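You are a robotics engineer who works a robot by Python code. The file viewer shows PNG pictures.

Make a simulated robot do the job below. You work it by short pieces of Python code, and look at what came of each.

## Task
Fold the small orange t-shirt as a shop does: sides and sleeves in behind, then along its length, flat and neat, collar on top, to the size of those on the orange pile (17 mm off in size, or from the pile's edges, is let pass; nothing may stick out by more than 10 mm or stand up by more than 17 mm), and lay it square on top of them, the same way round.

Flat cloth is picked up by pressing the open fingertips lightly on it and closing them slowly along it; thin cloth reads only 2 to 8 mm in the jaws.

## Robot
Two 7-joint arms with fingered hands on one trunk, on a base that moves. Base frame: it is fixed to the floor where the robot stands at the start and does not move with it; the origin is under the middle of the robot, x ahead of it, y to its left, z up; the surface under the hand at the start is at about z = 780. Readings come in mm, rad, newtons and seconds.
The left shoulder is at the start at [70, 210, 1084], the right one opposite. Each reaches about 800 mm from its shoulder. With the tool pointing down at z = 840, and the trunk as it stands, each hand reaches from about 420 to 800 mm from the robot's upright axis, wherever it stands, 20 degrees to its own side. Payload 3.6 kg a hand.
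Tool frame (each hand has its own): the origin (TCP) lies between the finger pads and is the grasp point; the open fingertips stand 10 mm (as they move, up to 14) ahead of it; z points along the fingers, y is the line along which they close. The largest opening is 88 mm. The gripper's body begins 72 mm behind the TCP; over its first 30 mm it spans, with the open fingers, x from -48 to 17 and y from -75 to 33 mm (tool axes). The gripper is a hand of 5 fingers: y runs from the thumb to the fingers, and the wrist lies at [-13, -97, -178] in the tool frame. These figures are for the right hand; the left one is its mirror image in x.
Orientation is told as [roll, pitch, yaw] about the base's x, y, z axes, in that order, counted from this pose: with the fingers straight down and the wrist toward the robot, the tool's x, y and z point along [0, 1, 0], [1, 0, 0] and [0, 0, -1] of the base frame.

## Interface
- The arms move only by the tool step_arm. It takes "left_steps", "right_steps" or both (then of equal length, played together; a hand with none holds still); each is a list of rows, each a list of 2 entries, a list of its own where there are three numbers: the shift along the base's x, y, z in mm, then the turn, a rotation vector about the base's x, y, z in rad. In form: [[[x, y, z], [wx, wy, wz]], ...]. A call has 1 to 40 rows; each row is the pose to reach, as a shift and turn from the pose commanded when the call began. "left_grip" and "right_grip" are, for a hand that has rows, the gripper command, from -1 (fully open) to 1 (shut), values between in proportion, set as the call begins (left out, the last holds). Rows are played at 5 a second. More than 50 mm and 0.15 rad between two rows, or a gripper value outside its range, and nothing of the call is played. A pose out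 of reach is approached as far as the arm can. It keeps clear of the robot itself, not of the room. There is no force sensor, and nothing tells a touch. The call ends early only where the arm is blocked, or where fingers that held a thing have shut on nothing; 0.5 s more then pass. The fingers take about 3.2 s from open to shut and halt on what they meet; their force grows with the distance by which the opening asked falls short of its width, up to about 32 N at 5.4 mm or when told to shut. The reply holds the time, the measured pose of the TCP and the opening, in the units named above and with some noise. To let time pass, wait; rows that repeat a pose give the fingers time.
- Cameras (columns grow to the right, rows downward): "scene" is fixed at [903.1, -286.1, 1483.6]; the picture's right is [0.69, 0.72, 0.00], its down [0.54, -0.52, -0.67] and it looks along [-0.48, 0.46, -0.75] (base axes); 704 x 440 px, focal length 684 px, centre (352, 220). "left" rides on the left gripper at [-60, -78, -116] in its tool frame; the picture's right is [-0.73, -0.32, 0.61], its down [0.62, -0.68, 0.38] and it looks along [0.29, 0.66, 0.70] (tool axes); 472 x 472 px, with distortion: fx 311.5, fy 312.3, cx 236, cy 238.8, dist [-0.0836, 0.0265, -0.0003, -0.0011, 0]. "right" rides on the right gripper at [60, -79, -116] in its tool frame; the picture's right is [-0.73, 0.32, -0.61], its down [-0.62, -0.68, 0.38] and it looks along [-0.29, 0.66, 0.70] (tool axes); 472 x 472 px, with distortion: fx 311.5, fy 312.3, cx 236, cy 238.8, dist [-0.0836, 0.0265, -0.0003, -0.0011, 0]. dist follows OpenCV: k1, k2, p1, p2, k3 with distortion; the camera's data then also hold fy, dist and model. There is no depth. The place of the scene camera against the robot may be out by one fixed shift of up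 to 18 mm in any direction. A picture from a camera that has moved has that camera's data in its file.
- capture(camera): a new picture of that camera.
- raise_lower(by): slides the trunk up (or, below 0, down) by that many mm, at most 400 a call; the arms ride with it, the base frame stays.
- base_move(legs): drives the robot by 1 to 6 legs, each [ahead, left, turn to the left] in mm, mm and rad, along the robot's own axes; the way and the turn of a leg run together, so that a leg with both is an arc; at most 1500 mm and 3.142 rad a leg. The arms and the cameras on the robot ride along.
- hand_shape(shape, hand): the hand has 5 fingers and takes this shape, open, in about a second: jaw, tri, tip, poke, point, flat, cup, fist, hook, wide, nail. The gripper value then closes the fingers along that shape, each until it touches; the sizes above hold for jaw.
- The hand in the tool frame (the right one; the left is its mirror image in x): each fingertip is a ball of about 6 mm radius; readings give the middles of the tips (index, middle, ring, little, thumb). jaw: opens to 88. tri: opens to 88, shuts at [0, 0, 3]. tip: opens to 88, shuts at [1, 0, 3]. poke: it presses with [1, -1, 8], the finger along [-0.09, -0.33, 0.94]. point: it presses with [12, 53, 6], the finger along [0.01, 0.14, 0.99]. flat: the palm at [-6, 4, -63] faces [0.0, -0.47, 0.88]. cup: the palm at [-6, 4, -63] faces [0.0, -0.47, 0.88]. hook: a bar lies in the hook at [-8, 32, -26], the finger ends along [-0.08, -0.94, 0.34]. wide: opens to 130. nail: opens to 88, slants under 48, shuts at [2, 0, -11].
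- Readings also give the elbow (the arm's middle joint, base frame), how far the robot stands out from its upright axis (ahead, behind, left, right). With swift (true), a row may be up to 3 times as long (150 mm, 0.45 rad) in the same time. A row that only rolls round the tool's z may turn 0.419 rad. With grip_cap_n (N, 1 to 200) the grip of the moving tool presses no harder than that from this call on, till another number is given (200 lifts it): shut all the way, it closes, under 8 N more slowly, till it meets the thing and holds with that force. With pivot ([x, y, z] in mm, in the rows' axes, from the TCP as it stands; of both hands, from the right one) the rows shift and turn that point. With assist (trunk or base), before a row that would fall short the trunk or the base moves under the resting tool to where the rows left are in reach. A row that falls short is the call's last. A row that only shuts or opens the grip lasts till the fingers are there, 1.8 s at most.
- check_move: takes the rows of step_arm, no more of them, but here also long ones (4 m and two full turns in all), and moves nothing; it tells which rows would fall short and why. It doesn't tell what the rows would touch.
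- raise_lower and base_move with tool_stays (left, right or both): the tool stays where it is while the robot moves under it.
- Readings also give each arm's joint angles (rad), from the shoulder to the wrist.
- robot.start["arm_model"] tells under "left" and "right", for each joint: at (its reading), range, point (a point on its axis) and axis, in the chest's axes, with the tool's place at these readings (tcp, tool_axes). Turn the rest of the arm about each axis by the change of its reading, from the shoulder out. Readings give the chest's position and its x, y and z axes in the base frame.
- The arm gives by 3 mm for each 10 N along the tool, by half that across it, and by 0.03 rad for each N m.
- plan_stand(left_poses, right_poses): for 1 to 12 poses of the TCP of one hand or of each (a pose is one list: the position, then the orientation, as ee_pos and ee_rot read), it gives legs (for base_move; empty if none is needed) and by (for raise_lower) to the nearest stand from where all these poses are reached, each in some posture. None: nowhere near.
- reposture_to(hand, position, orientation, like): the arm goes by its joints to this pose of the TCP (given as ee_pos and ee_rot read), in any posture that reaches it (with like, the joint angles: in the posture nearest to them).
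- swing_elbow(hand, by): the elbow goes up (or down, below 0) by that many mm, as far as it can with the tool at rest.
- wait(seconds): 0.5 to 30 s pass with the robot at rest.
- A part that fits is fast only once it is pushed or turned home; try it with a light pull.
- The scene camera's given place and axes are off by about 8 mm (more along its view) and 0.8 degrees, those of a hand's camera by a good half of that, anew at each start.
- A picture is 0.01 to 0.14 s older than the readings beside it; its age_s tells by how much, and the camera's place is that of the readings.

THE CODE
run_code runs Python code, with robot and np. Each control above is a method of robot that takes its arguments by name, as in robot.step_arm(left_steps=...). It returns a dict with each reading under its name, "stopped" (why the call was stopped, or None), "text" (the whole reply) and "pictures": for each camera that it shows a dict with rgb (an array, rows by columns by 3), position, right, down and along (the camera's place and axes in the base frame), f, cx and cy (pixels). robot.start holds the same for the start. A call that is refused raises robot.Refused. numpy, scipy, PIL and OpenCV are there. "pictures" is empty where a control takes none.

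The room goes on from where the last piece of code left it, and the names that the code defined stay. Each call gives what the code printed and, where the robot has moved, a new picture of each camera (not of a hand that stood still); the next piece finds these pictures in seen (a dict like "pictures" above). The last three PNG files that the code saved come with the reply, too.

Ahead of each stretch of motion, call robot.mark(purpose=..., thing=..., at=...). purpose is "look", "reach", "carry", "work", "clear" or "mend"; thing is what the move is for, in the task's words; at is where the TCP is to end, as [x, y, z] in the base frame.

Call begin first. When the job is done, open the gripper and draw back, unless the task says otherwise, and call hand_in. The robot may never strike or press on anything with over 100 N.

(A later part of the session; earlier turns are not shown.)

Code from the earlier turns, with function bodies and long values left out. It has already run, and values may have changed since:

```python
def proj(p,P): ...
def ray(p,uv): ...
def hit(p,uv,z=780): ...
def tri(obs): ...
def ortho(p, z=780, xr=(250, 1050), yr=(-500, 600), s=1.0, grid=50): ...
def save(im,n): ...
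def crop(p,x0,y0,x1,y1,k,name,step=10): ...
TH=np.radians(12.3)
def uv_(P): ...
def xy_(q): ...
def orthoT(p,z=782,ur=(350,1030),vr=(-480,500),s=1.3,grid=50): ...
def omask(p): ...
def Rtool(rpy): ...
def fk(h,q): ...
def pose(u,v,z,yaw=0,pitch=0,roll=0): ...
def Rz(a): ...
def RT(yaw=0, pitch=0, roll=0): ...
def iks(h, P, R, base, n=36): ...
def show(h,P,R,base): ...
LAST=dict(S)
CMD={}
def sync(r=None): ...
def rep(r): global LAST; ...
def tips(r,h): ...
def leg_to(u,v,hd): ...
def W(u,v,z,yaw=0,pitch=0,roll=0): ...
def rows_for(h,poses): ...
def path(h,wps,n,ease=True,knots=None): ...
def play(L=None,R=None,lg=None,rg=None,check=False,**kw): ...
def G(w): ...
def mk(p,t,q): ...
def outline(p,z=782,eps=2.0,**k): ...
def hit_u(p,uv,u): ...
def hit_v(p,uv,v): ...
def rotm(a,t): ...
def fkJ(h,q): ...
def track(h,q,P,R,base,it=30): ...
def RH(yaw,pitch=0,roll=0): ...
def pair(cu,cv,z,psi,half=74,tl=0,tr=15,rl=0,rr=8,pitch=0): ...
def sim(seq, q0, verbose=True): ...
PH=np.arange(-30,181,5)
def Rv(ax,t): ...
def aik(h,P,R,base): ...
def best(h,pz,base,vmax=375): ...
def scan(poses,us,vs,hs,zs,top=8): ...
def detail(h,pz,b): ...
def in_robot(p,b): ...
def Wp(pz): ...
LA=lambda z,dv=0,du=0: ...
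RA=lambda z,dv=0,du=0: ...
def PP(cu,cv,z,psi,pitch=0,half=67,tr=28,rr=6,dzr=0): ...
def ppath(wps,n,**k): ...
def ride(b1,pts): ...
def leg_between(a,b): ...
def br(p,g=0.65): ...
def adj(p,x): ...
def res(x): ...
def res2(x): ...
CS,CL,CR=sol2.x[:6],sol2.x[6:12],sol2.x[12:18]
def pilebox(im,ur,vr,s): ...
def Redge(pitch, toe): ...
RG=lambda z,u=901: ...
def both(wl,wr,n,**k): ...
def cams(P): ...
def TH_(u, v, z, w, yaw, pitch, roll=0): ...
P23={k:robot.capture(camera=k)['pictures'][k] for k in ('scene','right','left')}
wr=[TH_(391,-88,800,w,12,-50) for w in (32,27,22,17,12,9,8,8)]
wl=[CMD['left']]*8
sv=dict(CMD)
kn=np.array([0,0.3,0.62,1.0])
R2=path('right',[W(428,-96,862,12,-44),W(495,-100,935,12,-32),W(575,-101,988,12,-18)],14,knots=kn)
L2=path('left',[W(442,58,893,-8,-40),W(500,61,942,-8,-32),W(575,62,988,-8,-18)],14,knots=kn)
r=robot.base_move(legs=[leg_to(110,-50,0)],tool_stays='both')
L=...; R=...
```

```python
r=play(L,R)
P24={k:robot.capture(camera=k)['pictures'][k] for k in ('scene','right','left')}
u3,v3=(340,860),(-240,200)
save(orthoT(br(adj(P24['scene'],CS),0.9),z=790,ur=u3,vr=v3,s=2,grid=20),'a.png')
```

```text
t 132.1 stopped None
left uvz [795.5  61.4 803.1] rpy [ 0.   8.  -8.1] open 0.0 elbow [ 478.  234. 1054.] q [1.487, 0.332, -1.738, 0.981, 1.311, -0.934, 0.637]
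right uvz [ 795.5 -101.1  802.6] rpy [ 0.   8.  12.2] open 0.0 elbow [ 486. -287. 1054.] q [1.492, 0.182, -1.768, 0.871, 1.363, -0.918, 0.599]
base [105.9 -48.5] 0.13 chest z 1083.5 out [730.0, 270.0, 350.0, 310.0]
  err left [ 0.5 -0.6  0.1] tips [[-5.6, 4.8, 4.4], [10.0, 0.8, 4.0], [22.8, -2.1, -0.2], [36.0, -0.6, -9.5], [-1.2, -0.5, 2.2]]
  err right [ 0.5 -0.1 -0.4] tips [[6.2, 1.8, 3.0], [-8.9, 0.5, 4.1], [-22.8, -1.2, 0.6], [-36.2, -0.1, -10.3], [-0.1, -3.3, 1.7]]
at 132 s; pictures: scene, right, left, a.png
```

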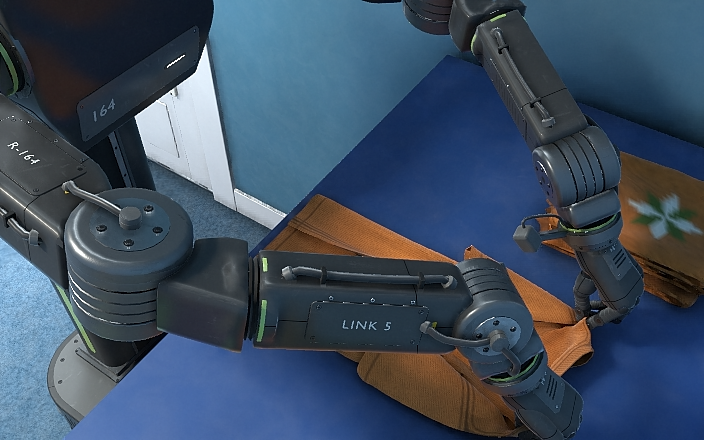

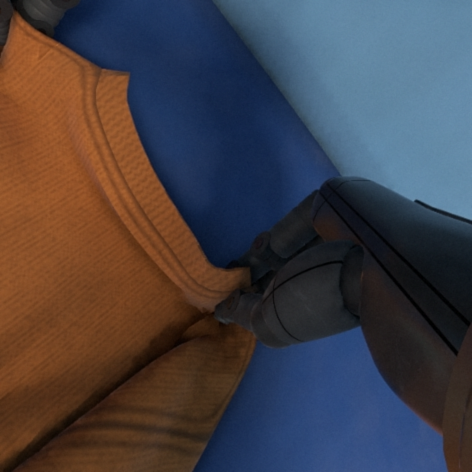

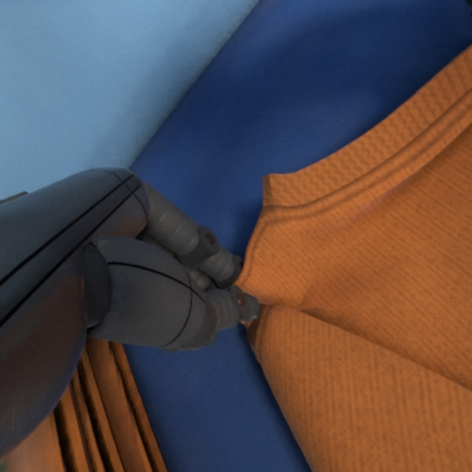

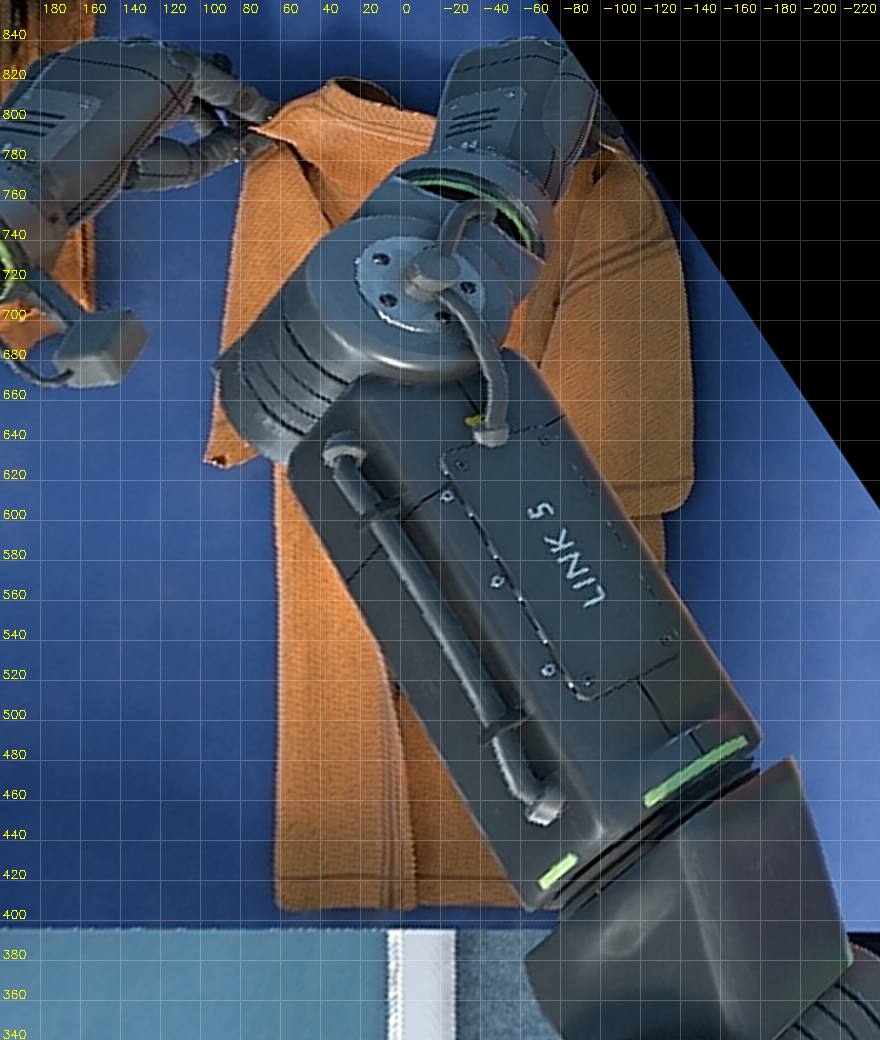

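```python
mk('mend','small orange t-shirt',[640,-290,920])
us=[796,798,801,804,807,809,810]; zs=[803,803,804,806,810,817,828]
L=[W(u,62,z,-8,8) for u,z in zip(us,zs)]; R=[W(u,-101,z,12,8) for u,z in zip(us,zs)]
sv=dict(CMD); CMD['left']=L[-1]; CMD['right']=R[-1]
L2,R2=both([W(795,65,875,-10,4),W(750,70,915,-15,0),W(700,70,930,-20,0)],[W(795,-115,875,15,4),W(720,-210,915,30,0),W(640,-290,920,45,0)],12)
CMD.update(sv)
play(L+L2,R+R2,check=True)
r=play(L+L2,R+R2,G(40),G(40))
P25={k:robot.capture(camera=k)['pictures'][k] for k in ('scene','right','left')}
save(orthoT(br(adj(P25['scene'],CS),0.9),z=790,ur=u3,vr=v3,s=2,grid=20),'a.png')
crop(br(P25['scene'],0.9),190,170,620,440,3,'b.png')
```

```text
every row is in reach
left fingertips at the last pose, as now bent (base frame): [[673.0, 210.0, 926.0], [671.0, 227.0, 926.0], [670.0, 240.0, 930.0], [674.0, 253.0, 940.0], [668.0, 216.0, 928.0]]
right fingertips at the last pose, as now bent (base frame): [[683.0, -142.0, 917.0], [695.0, -152.0, 916.0], [706.0, -160.0, 919.0], [717.0, -167.0, 930.0], [685.0, -150.0, 918.0]]
t 136.6 stopped None
left uvz [700.1  69.6 930.1] rpy [ -0.1   0.  -19.8] open 41.1 elbow [ 426.  342. 1121.] q [1.742, 0.724, -1.717, 1.726, 1.253, -1.019, 0.78]
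right uvz [ 640.  -290.8  919.7] rpy [ 0.1  0.  44.9] open 39.4 elbow [ 332. -528. 1096.] q [1.676, 1.148, -1.651, 1.826, 1.696, -0.932, -0.134]
base [105.9 -48.5] 0.13 chest z 1082.5 out [650.0, 270.0, 460.0, 550.0]
  err left [ 0.1 -0.4  0.1] tips [[-4.2, 26.2, 2.7], [10.2, 25.6, 2.8], [22.5, 26.5, 0.1], [36.2, 27.4, -9.6], [-0.7, -26.8, 1.8]]
  err right [ 0.  -0.8 -0.3] tips [[4.9, 25.6, 3.2], [-8.6, 26.1, 4.4], [-23.4, 26.2, 0.1], [-35.8, 27.9, -9.6], [-0.1, -25.7, 3.0]]
at 137 s; pictures: scene, right, left, a.png, b.png
```

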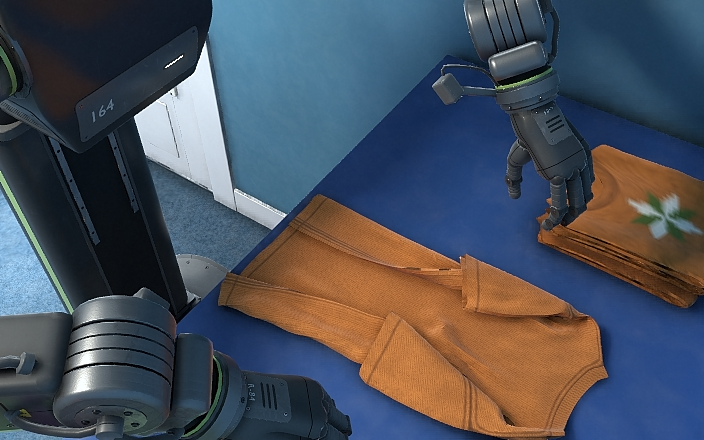

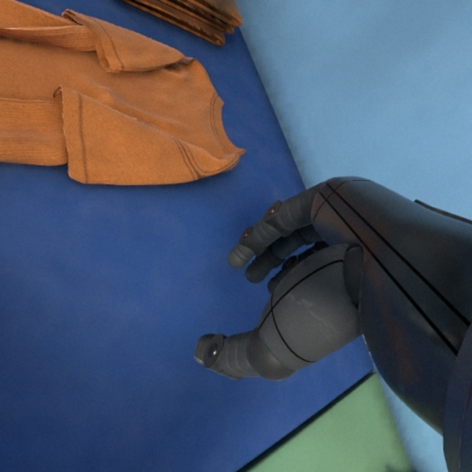

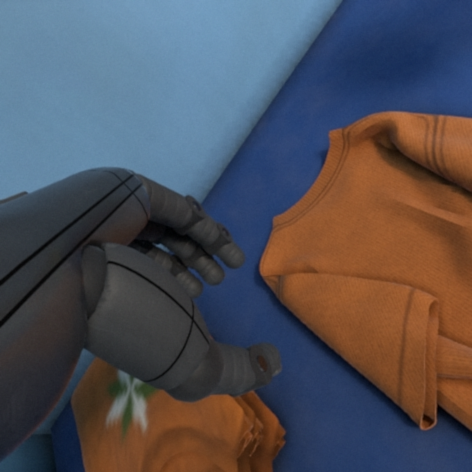

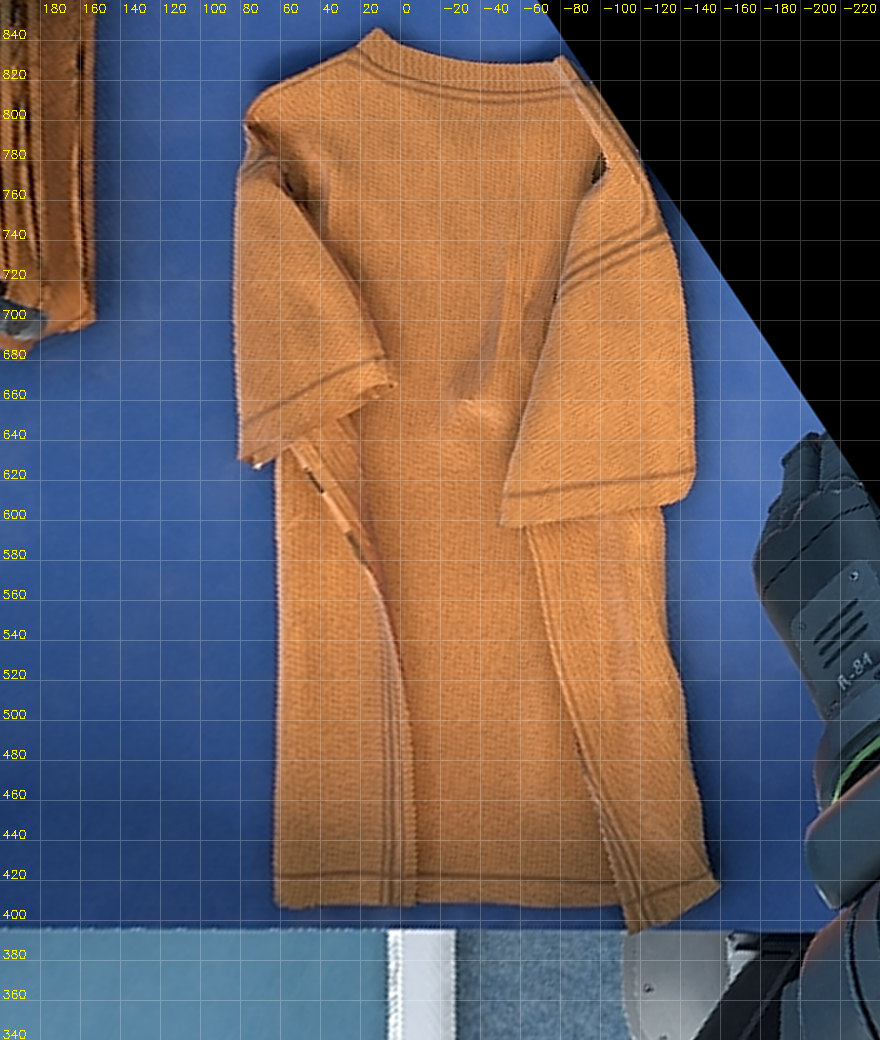

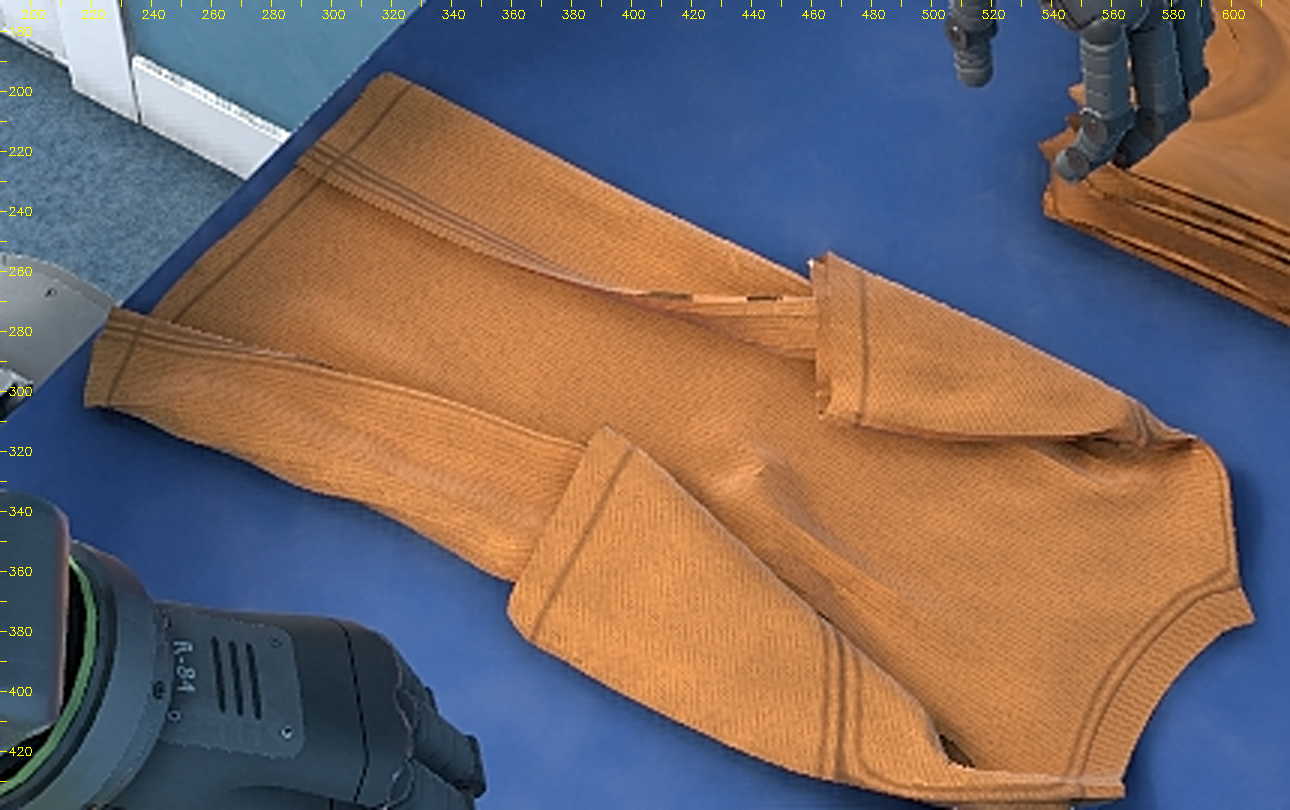

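```python
s,l,rr_=cams(P25)
crop(br(P25['right'],0.8),0,0,260,200,4,'a.png')
crop(br(P25['left'],0.8),240,90,472,450,3,'b.png')
for n,o in [('R cuff outer',[(s,(359,372)),(rr_,(68,176))]),('R cuff inner',[(s,(391,312)),(rr_,(61,85))]),('L cuff outer',[(s,(465,254)),(l,(422,429)),(rr_,(66,9))]),('L cuff inner',[(s,(464,308)),(l,(437,299)),(rr_,(106,70))]),
  ('L tip',[(s,(607,377)),(l,(273,217)),(rr_,(224,103))]),('R tip',[(s,(564,436)),(l,(329,131)),(rr_,(245,152))])]:
    X,e=tri(o); print(n,uv_(X).round(0),[x.tolist() for x in e])
print(uv_(hit(s,[[318,194],[288,224],[225,272],[218,304],[240,275],[360,364]],788)).round(0))
```

```text
R cuff outer [ 610. -139.  785.] [[-0.2, 0.9], [-0.3, -1.1]]
R cuff inner [606. -66. 815.] [[-0.0, -0.1], [0.0, 0.1]]
L cuff outer [630.  80. 790.] [[-0.2, -0.3], [-1.2, -1.2], [-0.5, 0.2]]
L cuff inner [667.   4. 788.] [[-1.4, 0.4], [-0.2, 1.9], [1.9, 0.1]]
L tip [846.  13. 785.] [[-0.1, 0.3], [0.6, 0.7], [0.7, -0.3]]
R tip [832. -91. 804.] [[-0.5, 0.4], [1.0, 1.5], [1.5, -0.5]]
[[ 407.   63.  788.]
 [ 406.   -6.  788.]
 [ 389. -116.  788.]
 [ 415. -158.  788.]
 [ 408. -109.  788.]
 [ 605. -130.  788.]]
at 137 s; pictures: a.png, b.png
```

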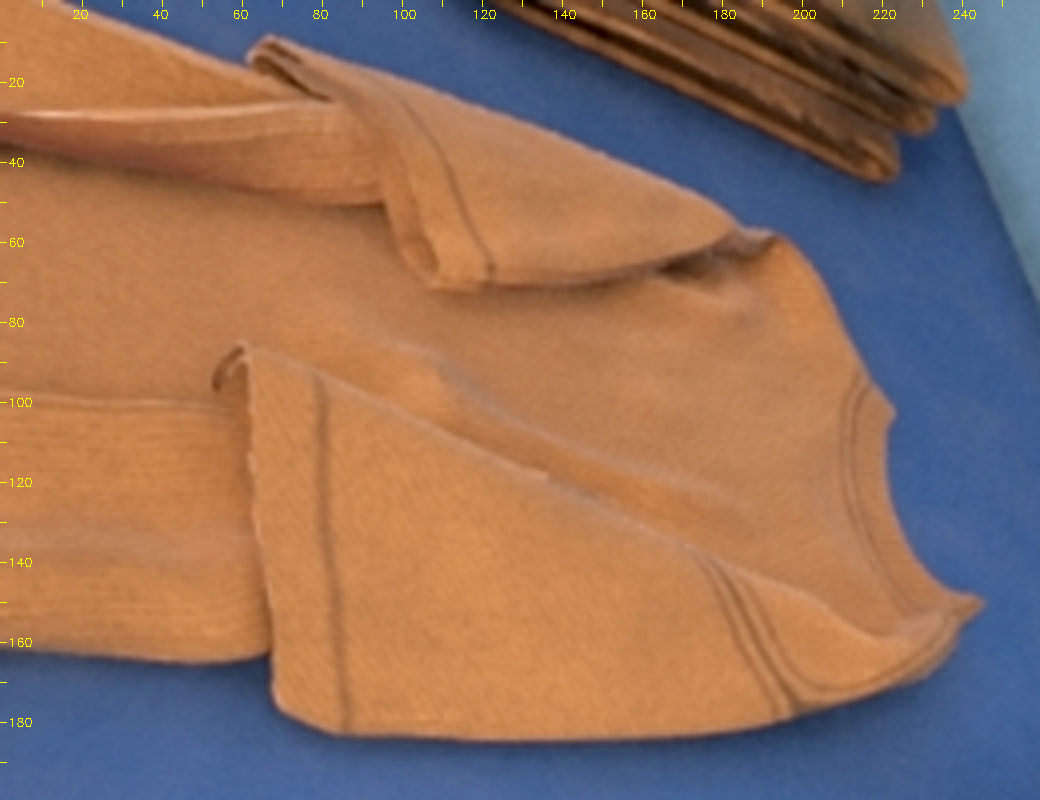

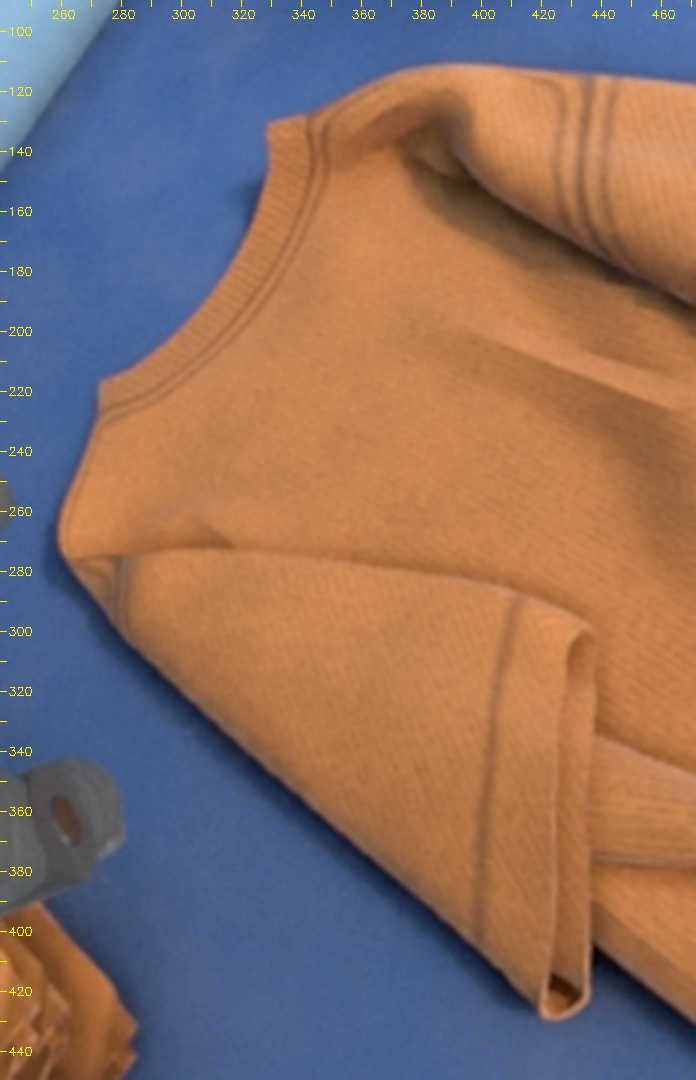

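```python
aL=TH_(632,8,806,36,10,-42); aR=TH_(575,-136,806,36,12,-42)
L,R=both([W(665,40,880,-3,-22),aL],[W(600,-205,875,28,-22),aR],14)
play(L,R,check=True)
mk('mend','small orange t-shirt',uv_(aL[0]))
r=play(L,R,G(36),G(36))
P26={k:robot.capture(camera=k)['pictures'][k] for k in ('scene','right','left')}
crop(br(P26['right'],0.7),60,190,300,430,4,'a.png')
crop(br(P26['left'],0.7),170,190,410,430,4,'b.png')
```

```text
left hand would fall short: row 11, 12, 13, 14 (row 11: joint 3, 6 at its end (1 is at the shoulder); short by 4.0 mm and 0.035 rad; another posture of the arm reaches the last pose; with assist the robot looks for a place from which the rows are in reach)
left fingertips at the last pose, as now bent (base frame): [[653.0, 152.0, 840.0], [647.0, 166.0, 840.0], [640.0, 177.0, 842.0], [630.0, 187.0, 851.0], [614.0, 141.0, 805.0]]
right fingertips at the last pose, as now bent (base frame): [[623.0, 10.0, 839.0], [630.0, -3.0, 839.0], [633.0, -18.0, 842.0], [633.0, -30.0, 850.0], [590.0, -11.0, 805.0]]
t 139.3 stopped None
left uvz [654.5  22.6 849.1] rpy [  0.6 -33.6   4. ] open 35.0 elbow [ 469.  182. 1189.] q [2.002, 0.12, -2.559, 2.082, 0.386, -1.414, 2.569]
right uvz [ 591.8 -158.4  843.4] rpy [ -0.5 -35.2  17.9] open 36.0 elbow [ 345. -502.  987.] q [1.045, 1.0, -1.606, 2.351, -0.26, -1.073, 1.545]
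base [105.9 -48.5] 0.13 chest z 1083.2 out [580.0, 270.0, 300.0, 520.0]
  err left [ 6.1 11.7 24.7] tips [[-5.5, 24.2, 2.9], [9.7, 24.4, 3.3], [22.8, 23.7, -0.3], [35.3, 26.2, -9.9], [0.0, -24.1, 3.3]]
  err right [  0.5 -25.9  19. ] tips [[4.2, 23.6, 3.3], [-9.4, 24.5, 4.0], [-24.2, 24.4, -0.9], [-34.8, 25.8, -10.2], [-0.2, -24.6, 2.1]]
at 139 s; pictures: scene, right, left, a.png, b.png
```

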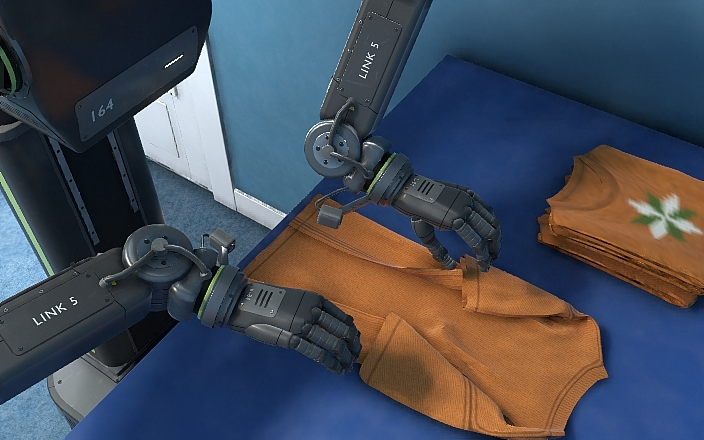

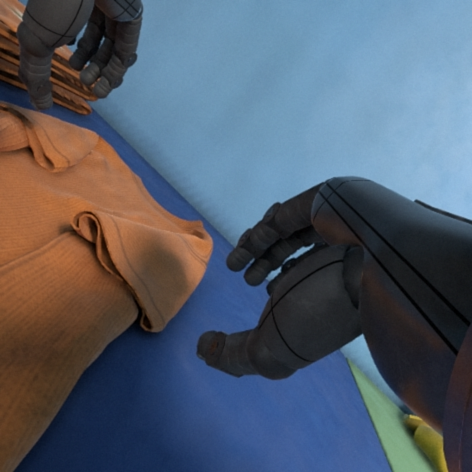

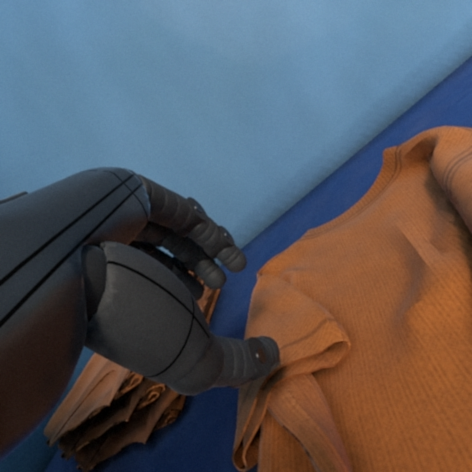

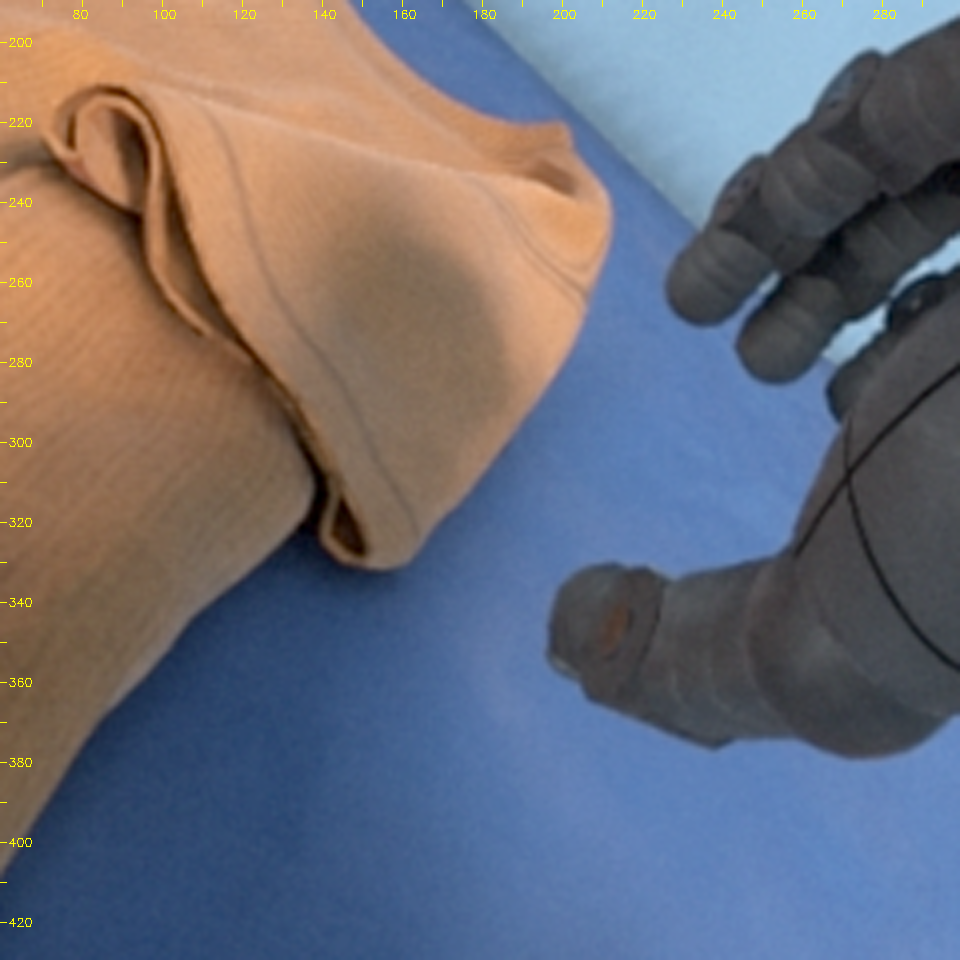

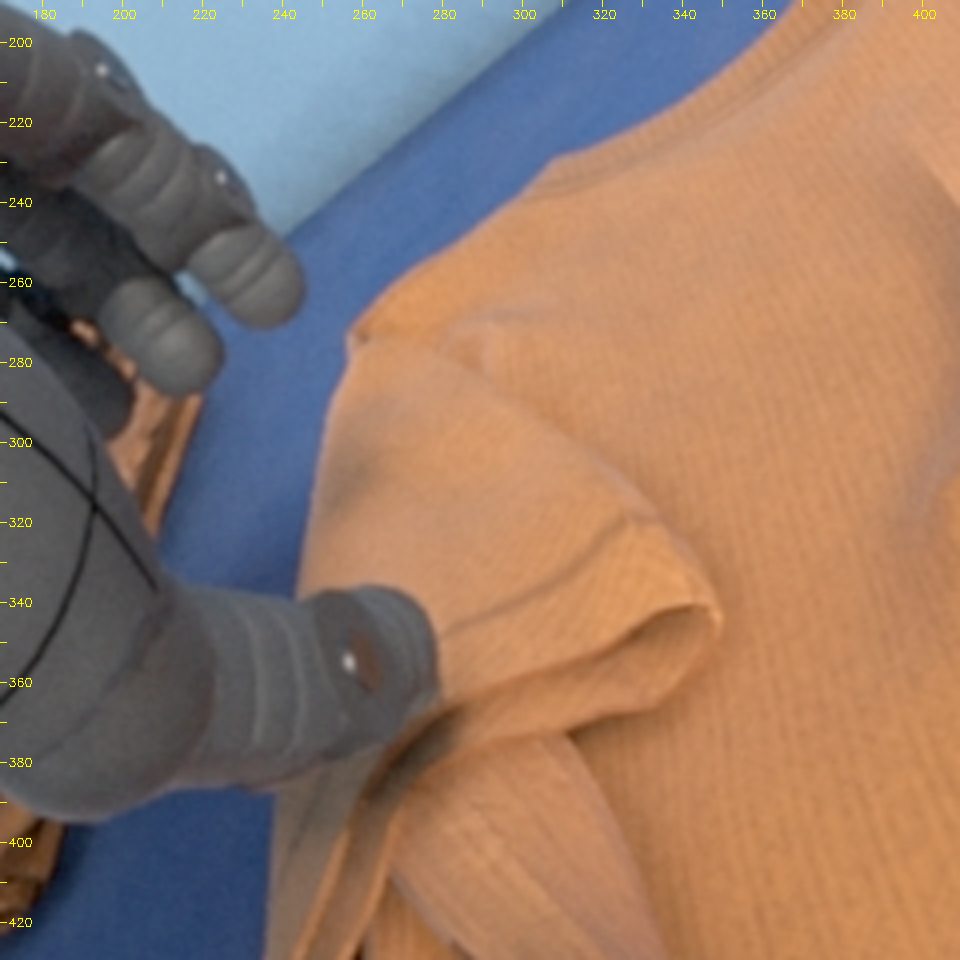

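```python
s,l,rr_=cams(P26); s5,l5,r5=cams(P25)
print(robot.check_move(left_steps=[[[0,0,0],[0,0,0]]],right_steps=[[[0,0,0],[0,0,0]]])['text'])
print(xy_(tips(LAST,'left')).round(0).tolist(),xy_(tips(LAST,'right')).round(0).tolist())
for z in (784,790): print(z,'R sleeve',uv_(hit(rr_,[[141,325],[152,331],[163,329],[178,308],[192,288],[205,265]],z)).round(0).tolist(),'body',uv_(hit(rr_,[[138,315],[107,344]],z)).round(0).tolist())
for z in (788,794): print(z,'L sleeve',uv_(hit(l,[[349,345],[343,333],[332,316],[312,298],[290,283]],z)).round(0).tolist(),'flap',uv_(hit(l,[[312,373],[266,405]],z)).round(0).tolist())
X,e=tri([(l,(349,345)),(l5,(435,298)),(rr_,(61,171))]); print(uv_(X),e)
save(orthoT(br(l5,0.8),z=791,ur=(600,860),vr=(-60,120),s=4,grid=20),'a.png')
save(orthoT(br(r5,0.8),z=788,ur=(560,860),vr=(-190,0),s=3.5,grid=20),'b.png')
```

```text
every row is in reach
left fingertips at the last pose, as now bent (base frame): [[656.0, 163.0, 860.0], [652.0, 177.0, 860.0], [647.0, 189.0, 863.0], [639.0, 200.0, 872.0], [617.0, 156.0, 833.0]]
right fingertips at the last pose, as now bent (base frame): [[628.0, -13.0, 855.0], [635.0, -25.0, 854.0], [641.0, -39.0, 857.0], [643.0, -51.0, 867.0], [595.0, -38.0, 827.0]]
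[[657.0, 162.0, 860.0], [653.0, 177.0, 860.0], [647.0, 189.0, 863.0], [640.0, 200.0, 872.0], [617.0, 156.0, 833.0]] [[628.0, -14.0, 854.0], [636.0, -26.0, 854.0], [641.0, -40.0, 858.0], [642.0, -51.0, 867.0], [596.0, -38.0, 828.0]]
784 R sleeve [[612.0, -133.0, 784.0], [615.0, -140.0, 784.0], [626.0, -144.0, 784.0], [661.0, -142.0, 784.0], [707.0, -139.0, 784.0], [781.0, -132.0, 784.0]] body [[617.0, -127.0, 784.0], [579.0, -128.0, 784.0]]
790 R sleeve [[603.0, -133.0, 790.0], [606.0, -140.0, 790.0], [616.0, -144.0, 790.0], [649.0, -142.0, 790.0], [693.0, -139.0, 790.0], [762.0, -132.0, 790.0]] body [[608.0, -128.0, 790.0], [572.0, -129.0, 790.0]]
788 L sleeve [[666.0, 4.0, 788.0], [677.0, 5.0, 788.0], [695.0, 9.0, 788.0], [725.0, 21.0, 788.0], [765.0, 40.0, 788.0]] flap [[662.0, 28.0, 788.0], [657.0, 62.0, 788.0]]
794 L sleeve [[659.0, 1.0, 794.0], [669.0, 2.0, 794.0], [687.0, 6.0, 794.0], [715.0, 18.0, 794.0], [753.0, 35.0, 794.0]] flap [[655.0, 25.0, 794.0], [650.0, 56.0, 794.0]]
[668.62062133   2.44978245 789.35355411] [array([-0.6, -6. ]), array([ 0.6, -0.1]), array([-4.1,  0.1])]
at 139 s; pictures: scene, a.png, b.png
```

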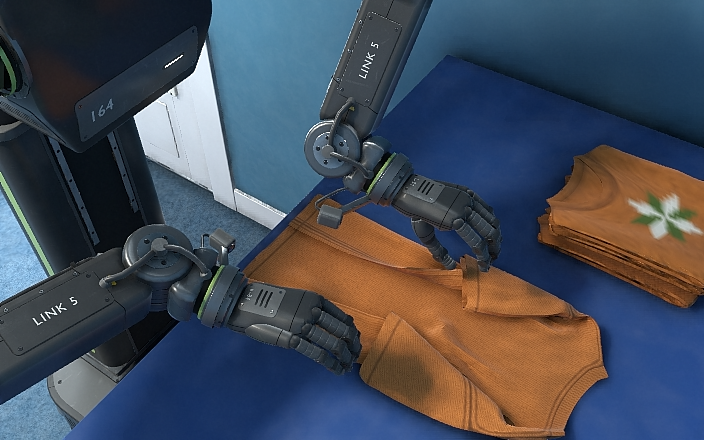

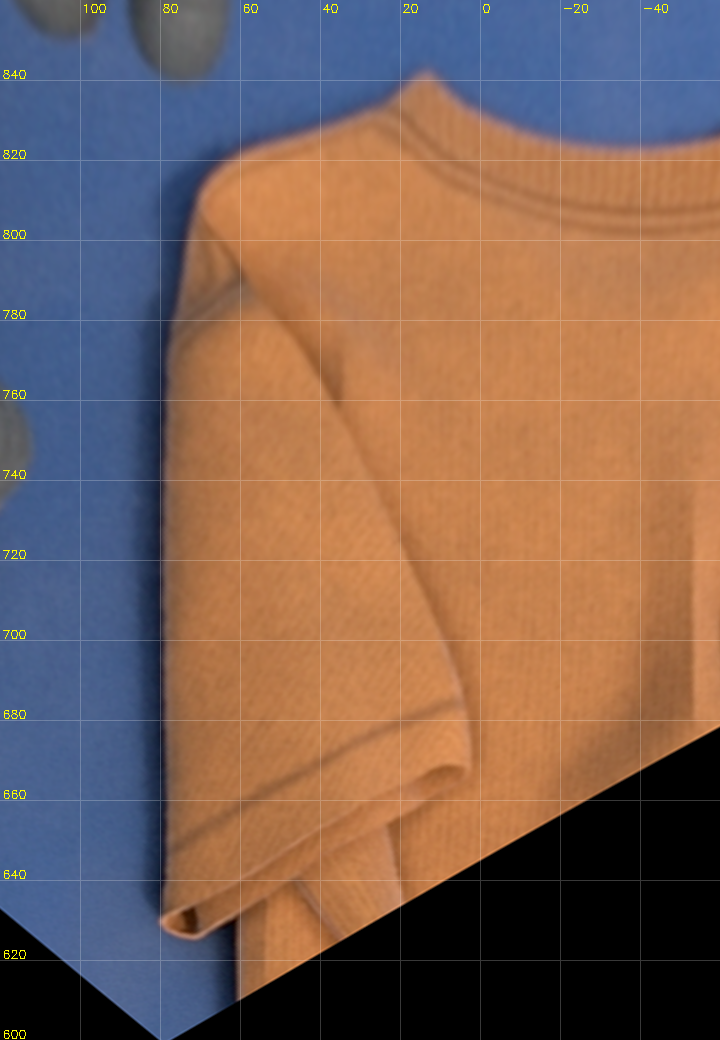

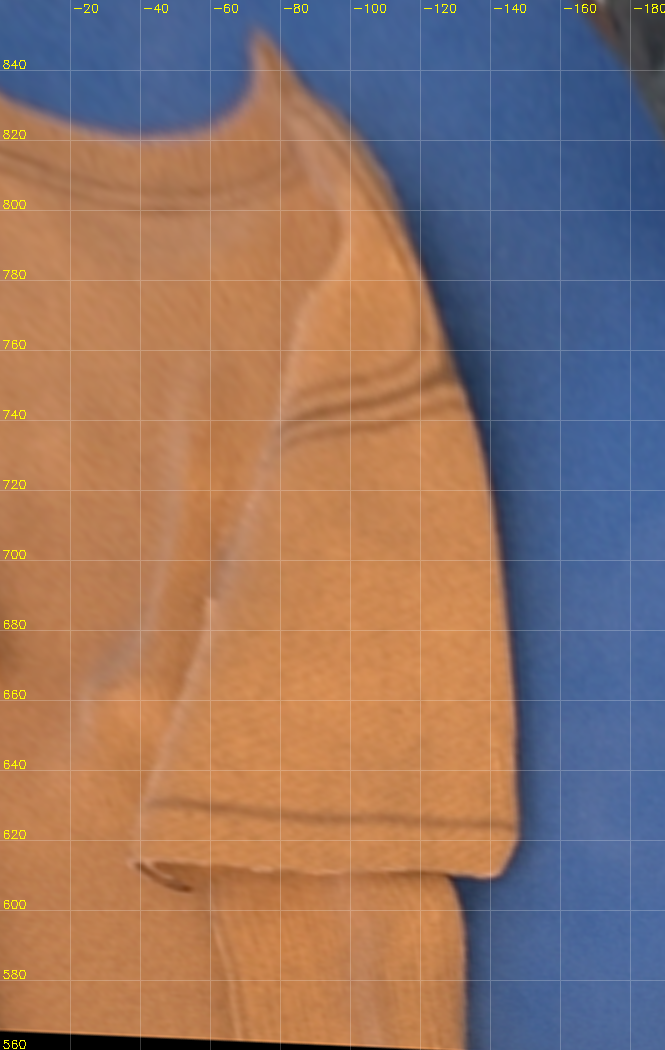

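```python
sync()
def ok(L=None,R=None):
    a={}
    if L is not None: a['left_steps']=rows_for('left',L)
    if R is not None: a['right_steps']=rows_for('right',R)
    t=robot.check_move(**a)['text']; good=t.startswith('every row')
    if not good: print(t)
    return good
def go(L=None,R=None,lg=None,rg=None,**k):
    if not ok(L,R): raise RuntimeError('not in reach')
    r=play(L,R,lg,rg,**k)
    bad=[h for h in ('left','right') if np.linalg.norm(np.array(r[h+'_ee_pos'])-CMD[h][0])>8]
    if bad or r['stopped']: print('SHORT',r['text'][:300]); sync()
    return r
def snap(): return {k:robot.capture(camera=k)['pictures'][k] for k in ('scene','right','left')}
L,R=both([W(678,16,850,-35,-14),W(690.6,5.7,822,-70,-1.3),W(690.6,5.7,802,-70,-1.3),W(690.6,5.7,794.3,-70,-1.3)],
         [W(625,-146,845,8,-14),W(644,-137,818,0,-1.3),W(644,-137,797,0,-1.3),W(644,-137,789,0,-1.3)],19)
mk('mend','small orange t-shirt',[690,6,794])
r=go(L,R,G(26),G(32))
```

```text
left hand would fall short: row 10 (row 10: joint 3 at its end (1 is at the shoulder); short by 7.0 mm and 0.122 rad; another posture of the arm reaches the last pose; with assist the robot looks for a place from which the rows are in reach)
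left fingertips at the last pose, as now bent (base frame): [[682.0, 130.0, 792.0], [694.0, 138.0, 792.0], [705.0, 145.0, 795.0], [717.0, 150.0, 805.0], [660.0, 173.0, 791.0]]
right fingertips at the last pose, as now bent (base frame): [[681.0, 14.0, 786.0], [684.0, 0.0, 785.0], [687.0, -15.0, 789.0], [691.0, -25.0, 800.0], [634.0, -2.0, 786.0]]
Traceback (most recent call last):
  File "code74", line 20, in <module>
    r=go(L,R,G(26),G(32))
  File "code74", line 11, in go
    if not ok(L,R): raise RuntimeError('not in reach')
                    ^^^^^^^^^^^^^^^^^^^^^^^^^^^^^^^^^^
RuntimeError: not in reach
at 139 s; pictures: scene
```

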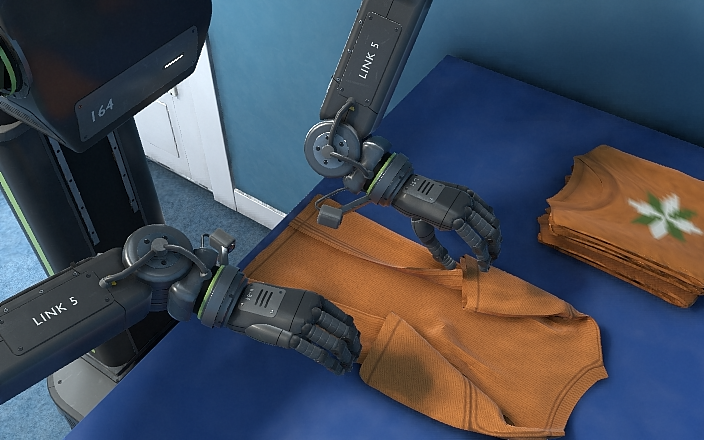

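```python
L,R=both([W(672,22,852,-12,-6),W(688,9,830,-55,0),W(690.6,5.7,806,-70,-1.3),W(690.6,5.7,794.3,-70,-1.3)],
         [W(625,-146,845,8,-14),W(644,-137,822,0,-1.3),W(644,-137,800,0,-1.3),W(644,-137,789,0,-1.3)],22)
print(ok(L,R))
b=LAST['robot x, y, heading']; bC=(*uv_([b[0],b[1],0])[:2],np.degrees(b[2]-TH),1084)
for P_,R_ in [((654,22,849),RH(4,-33)),((672,22,852),RH(-12,-6)),((690,6,794),RH(-70,0))]:
    o=aik('left',P_,R_,bC); print([(int(p),round(m,2),int(E[1]),int(E[2])) for p,m,E in zip(PH,np.maximum(o[1],o[3]),o[4])][14:36:2])
```

```text
True
[(40, np.float64(0.03), 256, 840), (50, np.float64(-0.02), 278, 867), (60, np.float64(-0.06), 295, 899), (70, np.float64(-0.09), 305, 934), (80, np.float64(-0.11), 308, 971), (90, np.float64(-0.12), 304, 1009), (100, np.float64(-0.11), 294, 1048), (110, np.float64(-0.09), 278, 1085), (120, np.float64(-0.06), 256, 1120), (130, np.float64(-0.02), 229, 1152), (140, np.float64(0.03), 197, 1179)]
[(40, np.float64(-0.1), 251, 883), (50, np.float64(-0.04), 276, 909), (60, np.float64(0.03), 296, 940), (70, np.float64(0.11), 310, 975), (80, np.float64(0.19), 318, 1011), (90, np.float64(0.29), 320, 1049), (100, np.float64(0.39), 315, 1087), (110, np.float64(0.49), 304, 1124), (120, np.float64(0.36), 287, 1158), (130, np.float64(0.21), 264, 1189), (140, np.float64(0.06), 237, 1216)]
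[(40, np.float64(0.06), 234, 908), (50, np.float64(0.16), 252, 927), (60, np.float64(0.27), 267, 949), (70, np.float64(0.37), 278, 973), (80, np.float64(0.48), 285, 999), (90, np.float64(0.59), 286, 1026), (100, np.float64(0.69), 283, 1052), (110, np.float64(0.57), 275, 1078), (120, np.float64(0.39), 263, 1102), (130, np.float64(0.22), 247, 1124), (140, np.float64(0.06), 227, 1143)]
at 139 s; pictures: scene
```

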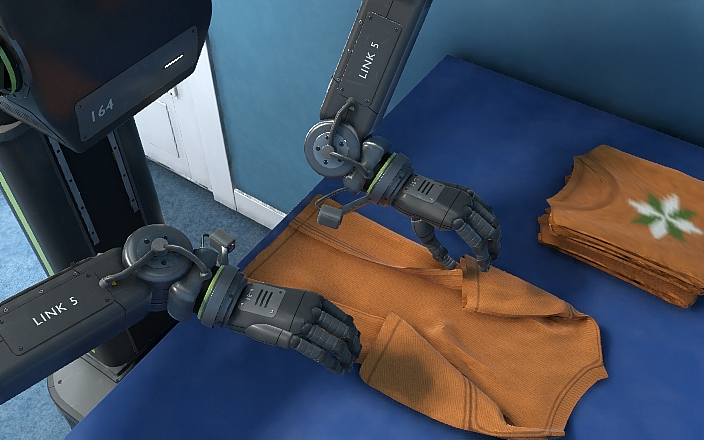

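```python
import inspect
P=snap()
cs,cl,cr=cams(P)
print(len(L),len(R))
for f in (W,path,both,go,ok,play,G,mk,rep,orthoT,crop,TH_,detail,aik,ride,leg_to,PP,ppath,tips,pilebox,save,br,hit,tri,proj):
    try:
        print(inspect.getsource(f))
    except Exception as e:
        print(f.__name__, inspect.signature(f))
```

```text
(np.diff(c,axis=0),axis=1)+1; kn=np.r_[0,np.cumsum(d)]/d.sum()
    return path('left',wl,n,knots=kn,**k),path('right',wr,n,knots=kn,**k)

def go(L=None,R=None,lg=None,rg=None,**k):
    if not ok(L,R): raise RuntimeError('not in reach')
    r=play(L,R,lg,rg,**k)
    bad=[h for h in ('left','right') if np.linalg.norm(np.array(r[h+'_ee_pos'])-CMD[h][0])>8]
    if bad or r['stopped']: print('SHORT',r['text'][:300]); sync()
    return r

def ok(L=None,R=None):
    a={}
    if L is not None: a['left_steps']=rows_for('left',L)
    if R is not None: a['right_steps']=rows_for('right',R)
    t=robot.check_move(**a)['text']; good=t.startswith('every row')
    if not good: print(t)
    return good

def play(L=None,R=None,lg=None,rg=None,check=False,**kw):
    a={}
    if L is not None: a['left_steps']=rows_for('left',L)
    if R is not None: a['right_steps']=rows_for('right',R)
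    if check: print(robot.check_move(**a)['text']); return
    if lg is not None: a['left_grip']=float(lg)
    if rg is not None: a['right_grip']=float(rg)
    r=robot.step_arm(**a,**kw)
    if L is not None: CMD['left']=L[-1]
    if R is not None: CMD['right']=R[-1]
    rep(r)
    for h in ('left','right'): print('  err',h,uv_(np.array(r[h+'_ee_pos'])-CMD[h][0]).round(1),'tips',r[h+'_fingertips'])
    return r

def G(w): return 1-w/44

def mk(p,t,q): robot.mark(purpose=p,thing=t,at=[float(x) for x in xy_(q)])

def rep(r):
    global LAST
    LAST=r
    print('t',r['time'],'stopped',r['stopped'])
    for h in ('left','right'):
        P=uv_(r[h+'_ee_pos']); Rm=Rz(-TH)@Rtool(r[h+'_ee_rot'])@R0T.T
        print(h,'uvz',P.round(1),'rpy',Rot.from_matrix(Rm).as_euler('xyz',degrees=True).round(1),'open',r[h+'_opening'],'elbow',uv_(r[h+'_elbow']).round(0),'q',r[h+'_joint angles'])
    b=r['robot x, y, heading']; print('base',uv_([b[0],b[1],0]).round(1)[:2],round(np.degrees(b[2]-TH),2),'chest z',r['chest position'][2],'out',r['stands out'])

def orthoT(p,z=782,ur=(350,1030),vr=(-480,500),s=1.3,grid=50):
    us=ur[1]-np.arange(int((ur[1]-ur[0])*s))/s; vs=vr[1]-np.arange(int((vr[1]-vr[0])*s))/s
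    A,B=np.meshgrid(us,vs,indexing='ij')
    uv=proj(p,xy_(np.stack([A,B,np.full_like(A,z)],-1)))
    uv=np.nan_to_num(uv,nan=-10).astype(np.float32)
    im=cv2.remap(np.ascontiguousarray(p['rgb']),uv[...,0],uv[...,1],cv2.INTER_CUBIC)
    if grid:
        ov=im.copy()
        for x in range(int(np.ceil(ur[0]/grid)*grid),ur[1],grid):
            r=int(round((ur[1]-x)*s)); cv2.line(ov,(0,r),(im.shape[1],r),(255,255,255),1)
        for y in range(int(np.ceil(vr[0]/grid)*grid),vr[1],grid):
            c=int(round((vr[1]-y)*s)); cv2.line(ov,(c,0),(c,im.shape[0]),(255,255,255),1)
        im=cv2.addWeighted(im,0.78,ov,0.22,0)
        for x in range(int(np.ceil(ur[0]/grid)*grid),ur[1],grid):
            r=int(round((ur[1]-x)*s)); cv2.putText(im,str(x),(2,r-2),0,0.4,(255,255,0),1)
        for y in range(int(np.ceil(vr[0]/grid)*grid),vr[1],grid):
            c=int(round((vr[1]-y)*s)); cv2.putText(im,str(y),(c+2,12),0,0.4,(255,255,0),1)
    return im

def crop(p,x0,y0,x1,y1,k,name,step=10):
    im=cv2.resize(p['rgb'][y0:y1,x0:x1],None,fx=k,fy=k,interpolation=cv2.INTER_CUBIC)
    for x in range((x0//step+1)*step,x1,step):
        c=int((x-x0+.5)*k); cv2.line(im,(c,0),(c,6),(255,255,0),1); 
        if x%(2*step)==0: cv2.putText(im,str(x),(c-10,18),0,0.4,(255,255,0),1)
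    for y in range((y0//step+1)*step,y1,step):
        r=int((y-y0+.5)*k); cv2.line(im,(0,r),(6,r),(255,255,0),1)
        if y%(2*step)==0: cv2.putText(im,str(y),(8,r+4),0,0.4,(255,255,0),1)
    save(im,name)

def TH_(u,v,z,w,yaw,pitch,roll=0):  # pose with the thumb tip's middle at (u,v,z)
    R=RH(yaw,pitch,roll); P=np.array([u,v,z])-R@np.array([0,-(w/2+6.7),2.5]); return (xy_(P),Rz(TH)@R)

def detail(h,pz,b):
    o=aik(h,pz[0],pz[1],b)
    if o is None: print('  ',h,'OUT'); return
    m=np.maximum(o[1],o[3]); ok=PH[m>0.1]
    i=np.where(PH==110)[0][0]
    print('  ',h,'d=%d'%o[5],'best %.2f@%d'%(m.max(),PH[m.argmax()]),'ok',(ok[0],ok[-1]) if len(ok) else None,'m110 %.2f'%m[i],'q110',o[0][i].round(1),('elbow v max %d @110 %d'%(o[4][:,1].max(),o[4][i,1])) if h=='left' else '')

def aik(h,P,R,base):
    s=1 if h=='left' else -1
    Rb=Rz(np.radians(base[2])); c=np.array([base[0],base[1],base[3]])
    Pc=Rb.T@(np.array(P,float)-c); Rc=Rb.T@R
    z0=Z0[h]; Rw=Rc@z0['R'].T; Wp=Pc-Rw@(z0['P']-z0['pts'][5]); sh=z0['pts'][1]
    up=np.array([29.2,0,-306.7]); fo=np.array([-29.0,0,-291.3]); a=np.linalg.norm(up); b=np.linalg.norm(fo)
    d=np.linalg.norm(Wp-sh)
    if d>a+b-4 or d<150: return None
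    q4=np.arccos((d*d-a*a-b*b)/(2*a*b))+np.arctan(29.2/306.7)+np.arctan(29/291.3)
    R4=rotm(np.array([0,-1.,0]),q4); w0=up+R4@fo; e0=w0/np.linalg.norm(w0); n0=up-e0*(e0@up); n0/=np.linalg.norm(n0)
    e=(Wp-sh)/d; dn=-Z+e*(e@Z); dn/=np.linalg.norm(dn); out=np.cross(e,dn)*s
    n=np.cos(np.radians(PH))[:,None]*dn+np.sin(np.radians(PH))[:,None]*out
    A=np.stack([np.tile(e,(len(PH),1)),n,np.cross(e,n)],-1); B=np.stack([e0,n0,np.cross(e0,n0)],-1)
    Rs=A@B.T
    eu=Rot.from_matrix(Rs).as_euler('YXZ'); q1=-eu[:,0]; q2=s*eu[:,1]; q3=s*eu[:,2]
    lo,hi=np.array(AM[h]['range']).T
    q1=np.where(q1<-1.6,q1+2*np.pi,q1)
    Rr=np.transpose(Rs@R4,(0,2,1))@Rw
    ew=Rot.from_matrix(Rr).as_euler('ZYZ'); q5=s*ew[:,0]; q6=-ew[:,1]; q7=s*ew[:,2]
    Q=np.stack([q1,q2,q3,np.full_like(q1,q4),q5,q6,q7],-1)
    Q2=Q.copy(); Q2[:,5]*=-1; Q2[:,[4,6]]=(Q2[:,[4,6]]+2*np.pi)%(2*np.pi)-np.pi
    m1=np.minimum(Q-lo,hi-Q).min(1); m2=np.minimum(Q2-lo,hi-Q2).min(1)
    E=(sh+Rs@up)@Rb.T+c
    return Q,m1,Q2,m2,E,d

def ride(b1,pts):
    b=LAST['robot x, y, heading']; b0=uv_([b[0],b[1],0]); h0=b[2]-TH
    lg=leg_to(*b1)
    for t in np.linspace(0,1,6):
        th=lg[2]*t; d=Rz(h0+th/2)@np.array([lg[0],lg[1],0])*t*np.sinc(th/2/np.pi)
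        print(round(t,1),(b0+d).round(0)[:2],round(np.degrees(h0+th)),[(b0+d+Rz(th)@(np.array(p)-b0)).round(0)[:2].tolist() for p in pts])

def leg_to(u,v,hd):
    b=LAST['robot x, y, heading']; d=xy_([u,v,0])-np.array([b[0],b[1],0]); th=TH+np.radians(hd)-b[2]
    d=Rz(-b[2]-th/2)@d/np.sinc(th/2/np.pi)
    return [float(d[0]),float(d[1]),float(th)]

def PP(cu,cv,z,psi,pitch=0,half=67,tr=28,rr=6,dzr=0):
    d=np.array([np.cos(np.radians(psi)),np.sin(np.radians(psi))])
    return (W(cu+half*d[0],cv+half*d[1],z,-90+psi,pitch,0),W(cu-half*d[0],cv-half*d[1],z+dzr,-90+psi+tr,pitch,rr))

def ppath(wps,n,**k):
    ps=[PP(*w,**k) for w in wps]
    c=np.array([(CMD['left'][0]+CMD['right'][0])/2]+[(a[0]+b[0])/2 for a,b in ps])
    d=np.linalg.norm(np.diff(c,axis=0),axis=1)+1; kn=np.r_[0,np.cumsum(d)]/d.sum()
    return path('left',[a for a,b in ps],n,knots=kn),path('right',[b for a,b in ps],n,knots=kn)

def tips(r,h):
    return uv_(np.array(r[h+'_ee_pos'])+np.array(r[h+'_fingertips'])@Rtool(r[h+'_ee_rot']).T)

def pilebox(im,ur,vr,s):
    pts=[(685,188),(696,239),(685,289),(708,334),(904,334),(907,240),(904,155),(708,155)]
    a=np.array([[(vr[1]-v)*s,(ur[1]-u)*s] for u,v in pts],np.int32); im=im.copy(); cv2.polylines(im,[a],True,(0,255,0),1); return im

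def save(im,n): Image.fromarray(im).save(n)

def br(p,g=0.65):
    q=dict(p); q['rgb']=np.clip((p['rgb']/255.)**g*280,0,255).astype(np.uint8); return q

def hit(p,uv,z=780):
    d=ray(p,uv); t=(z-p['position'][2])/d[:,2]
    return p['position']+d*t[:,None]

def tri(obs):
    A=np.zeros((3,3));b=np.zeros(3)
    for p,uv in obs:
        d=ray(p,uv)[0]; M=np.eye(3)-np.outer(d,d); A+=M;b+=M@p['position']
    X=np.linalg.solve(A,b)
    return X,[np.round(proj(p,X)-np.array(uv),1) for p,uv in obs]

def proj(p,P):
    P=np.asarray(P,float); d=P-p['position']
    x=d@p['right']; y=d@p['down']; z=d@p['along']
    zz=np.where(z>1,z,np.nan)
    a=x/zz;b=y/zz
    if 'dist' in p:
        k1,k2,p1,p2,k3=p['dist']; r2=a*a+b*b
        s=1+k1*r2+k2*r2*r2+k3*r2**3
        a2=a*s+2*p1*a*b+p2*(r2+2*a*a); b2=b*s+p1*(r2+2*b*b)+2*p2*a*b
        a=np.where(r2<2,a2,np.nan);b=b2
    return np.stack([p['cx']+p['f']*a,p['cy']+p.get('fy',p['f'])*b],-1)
at 139 s; pictures: none, as the robot has not moved
```

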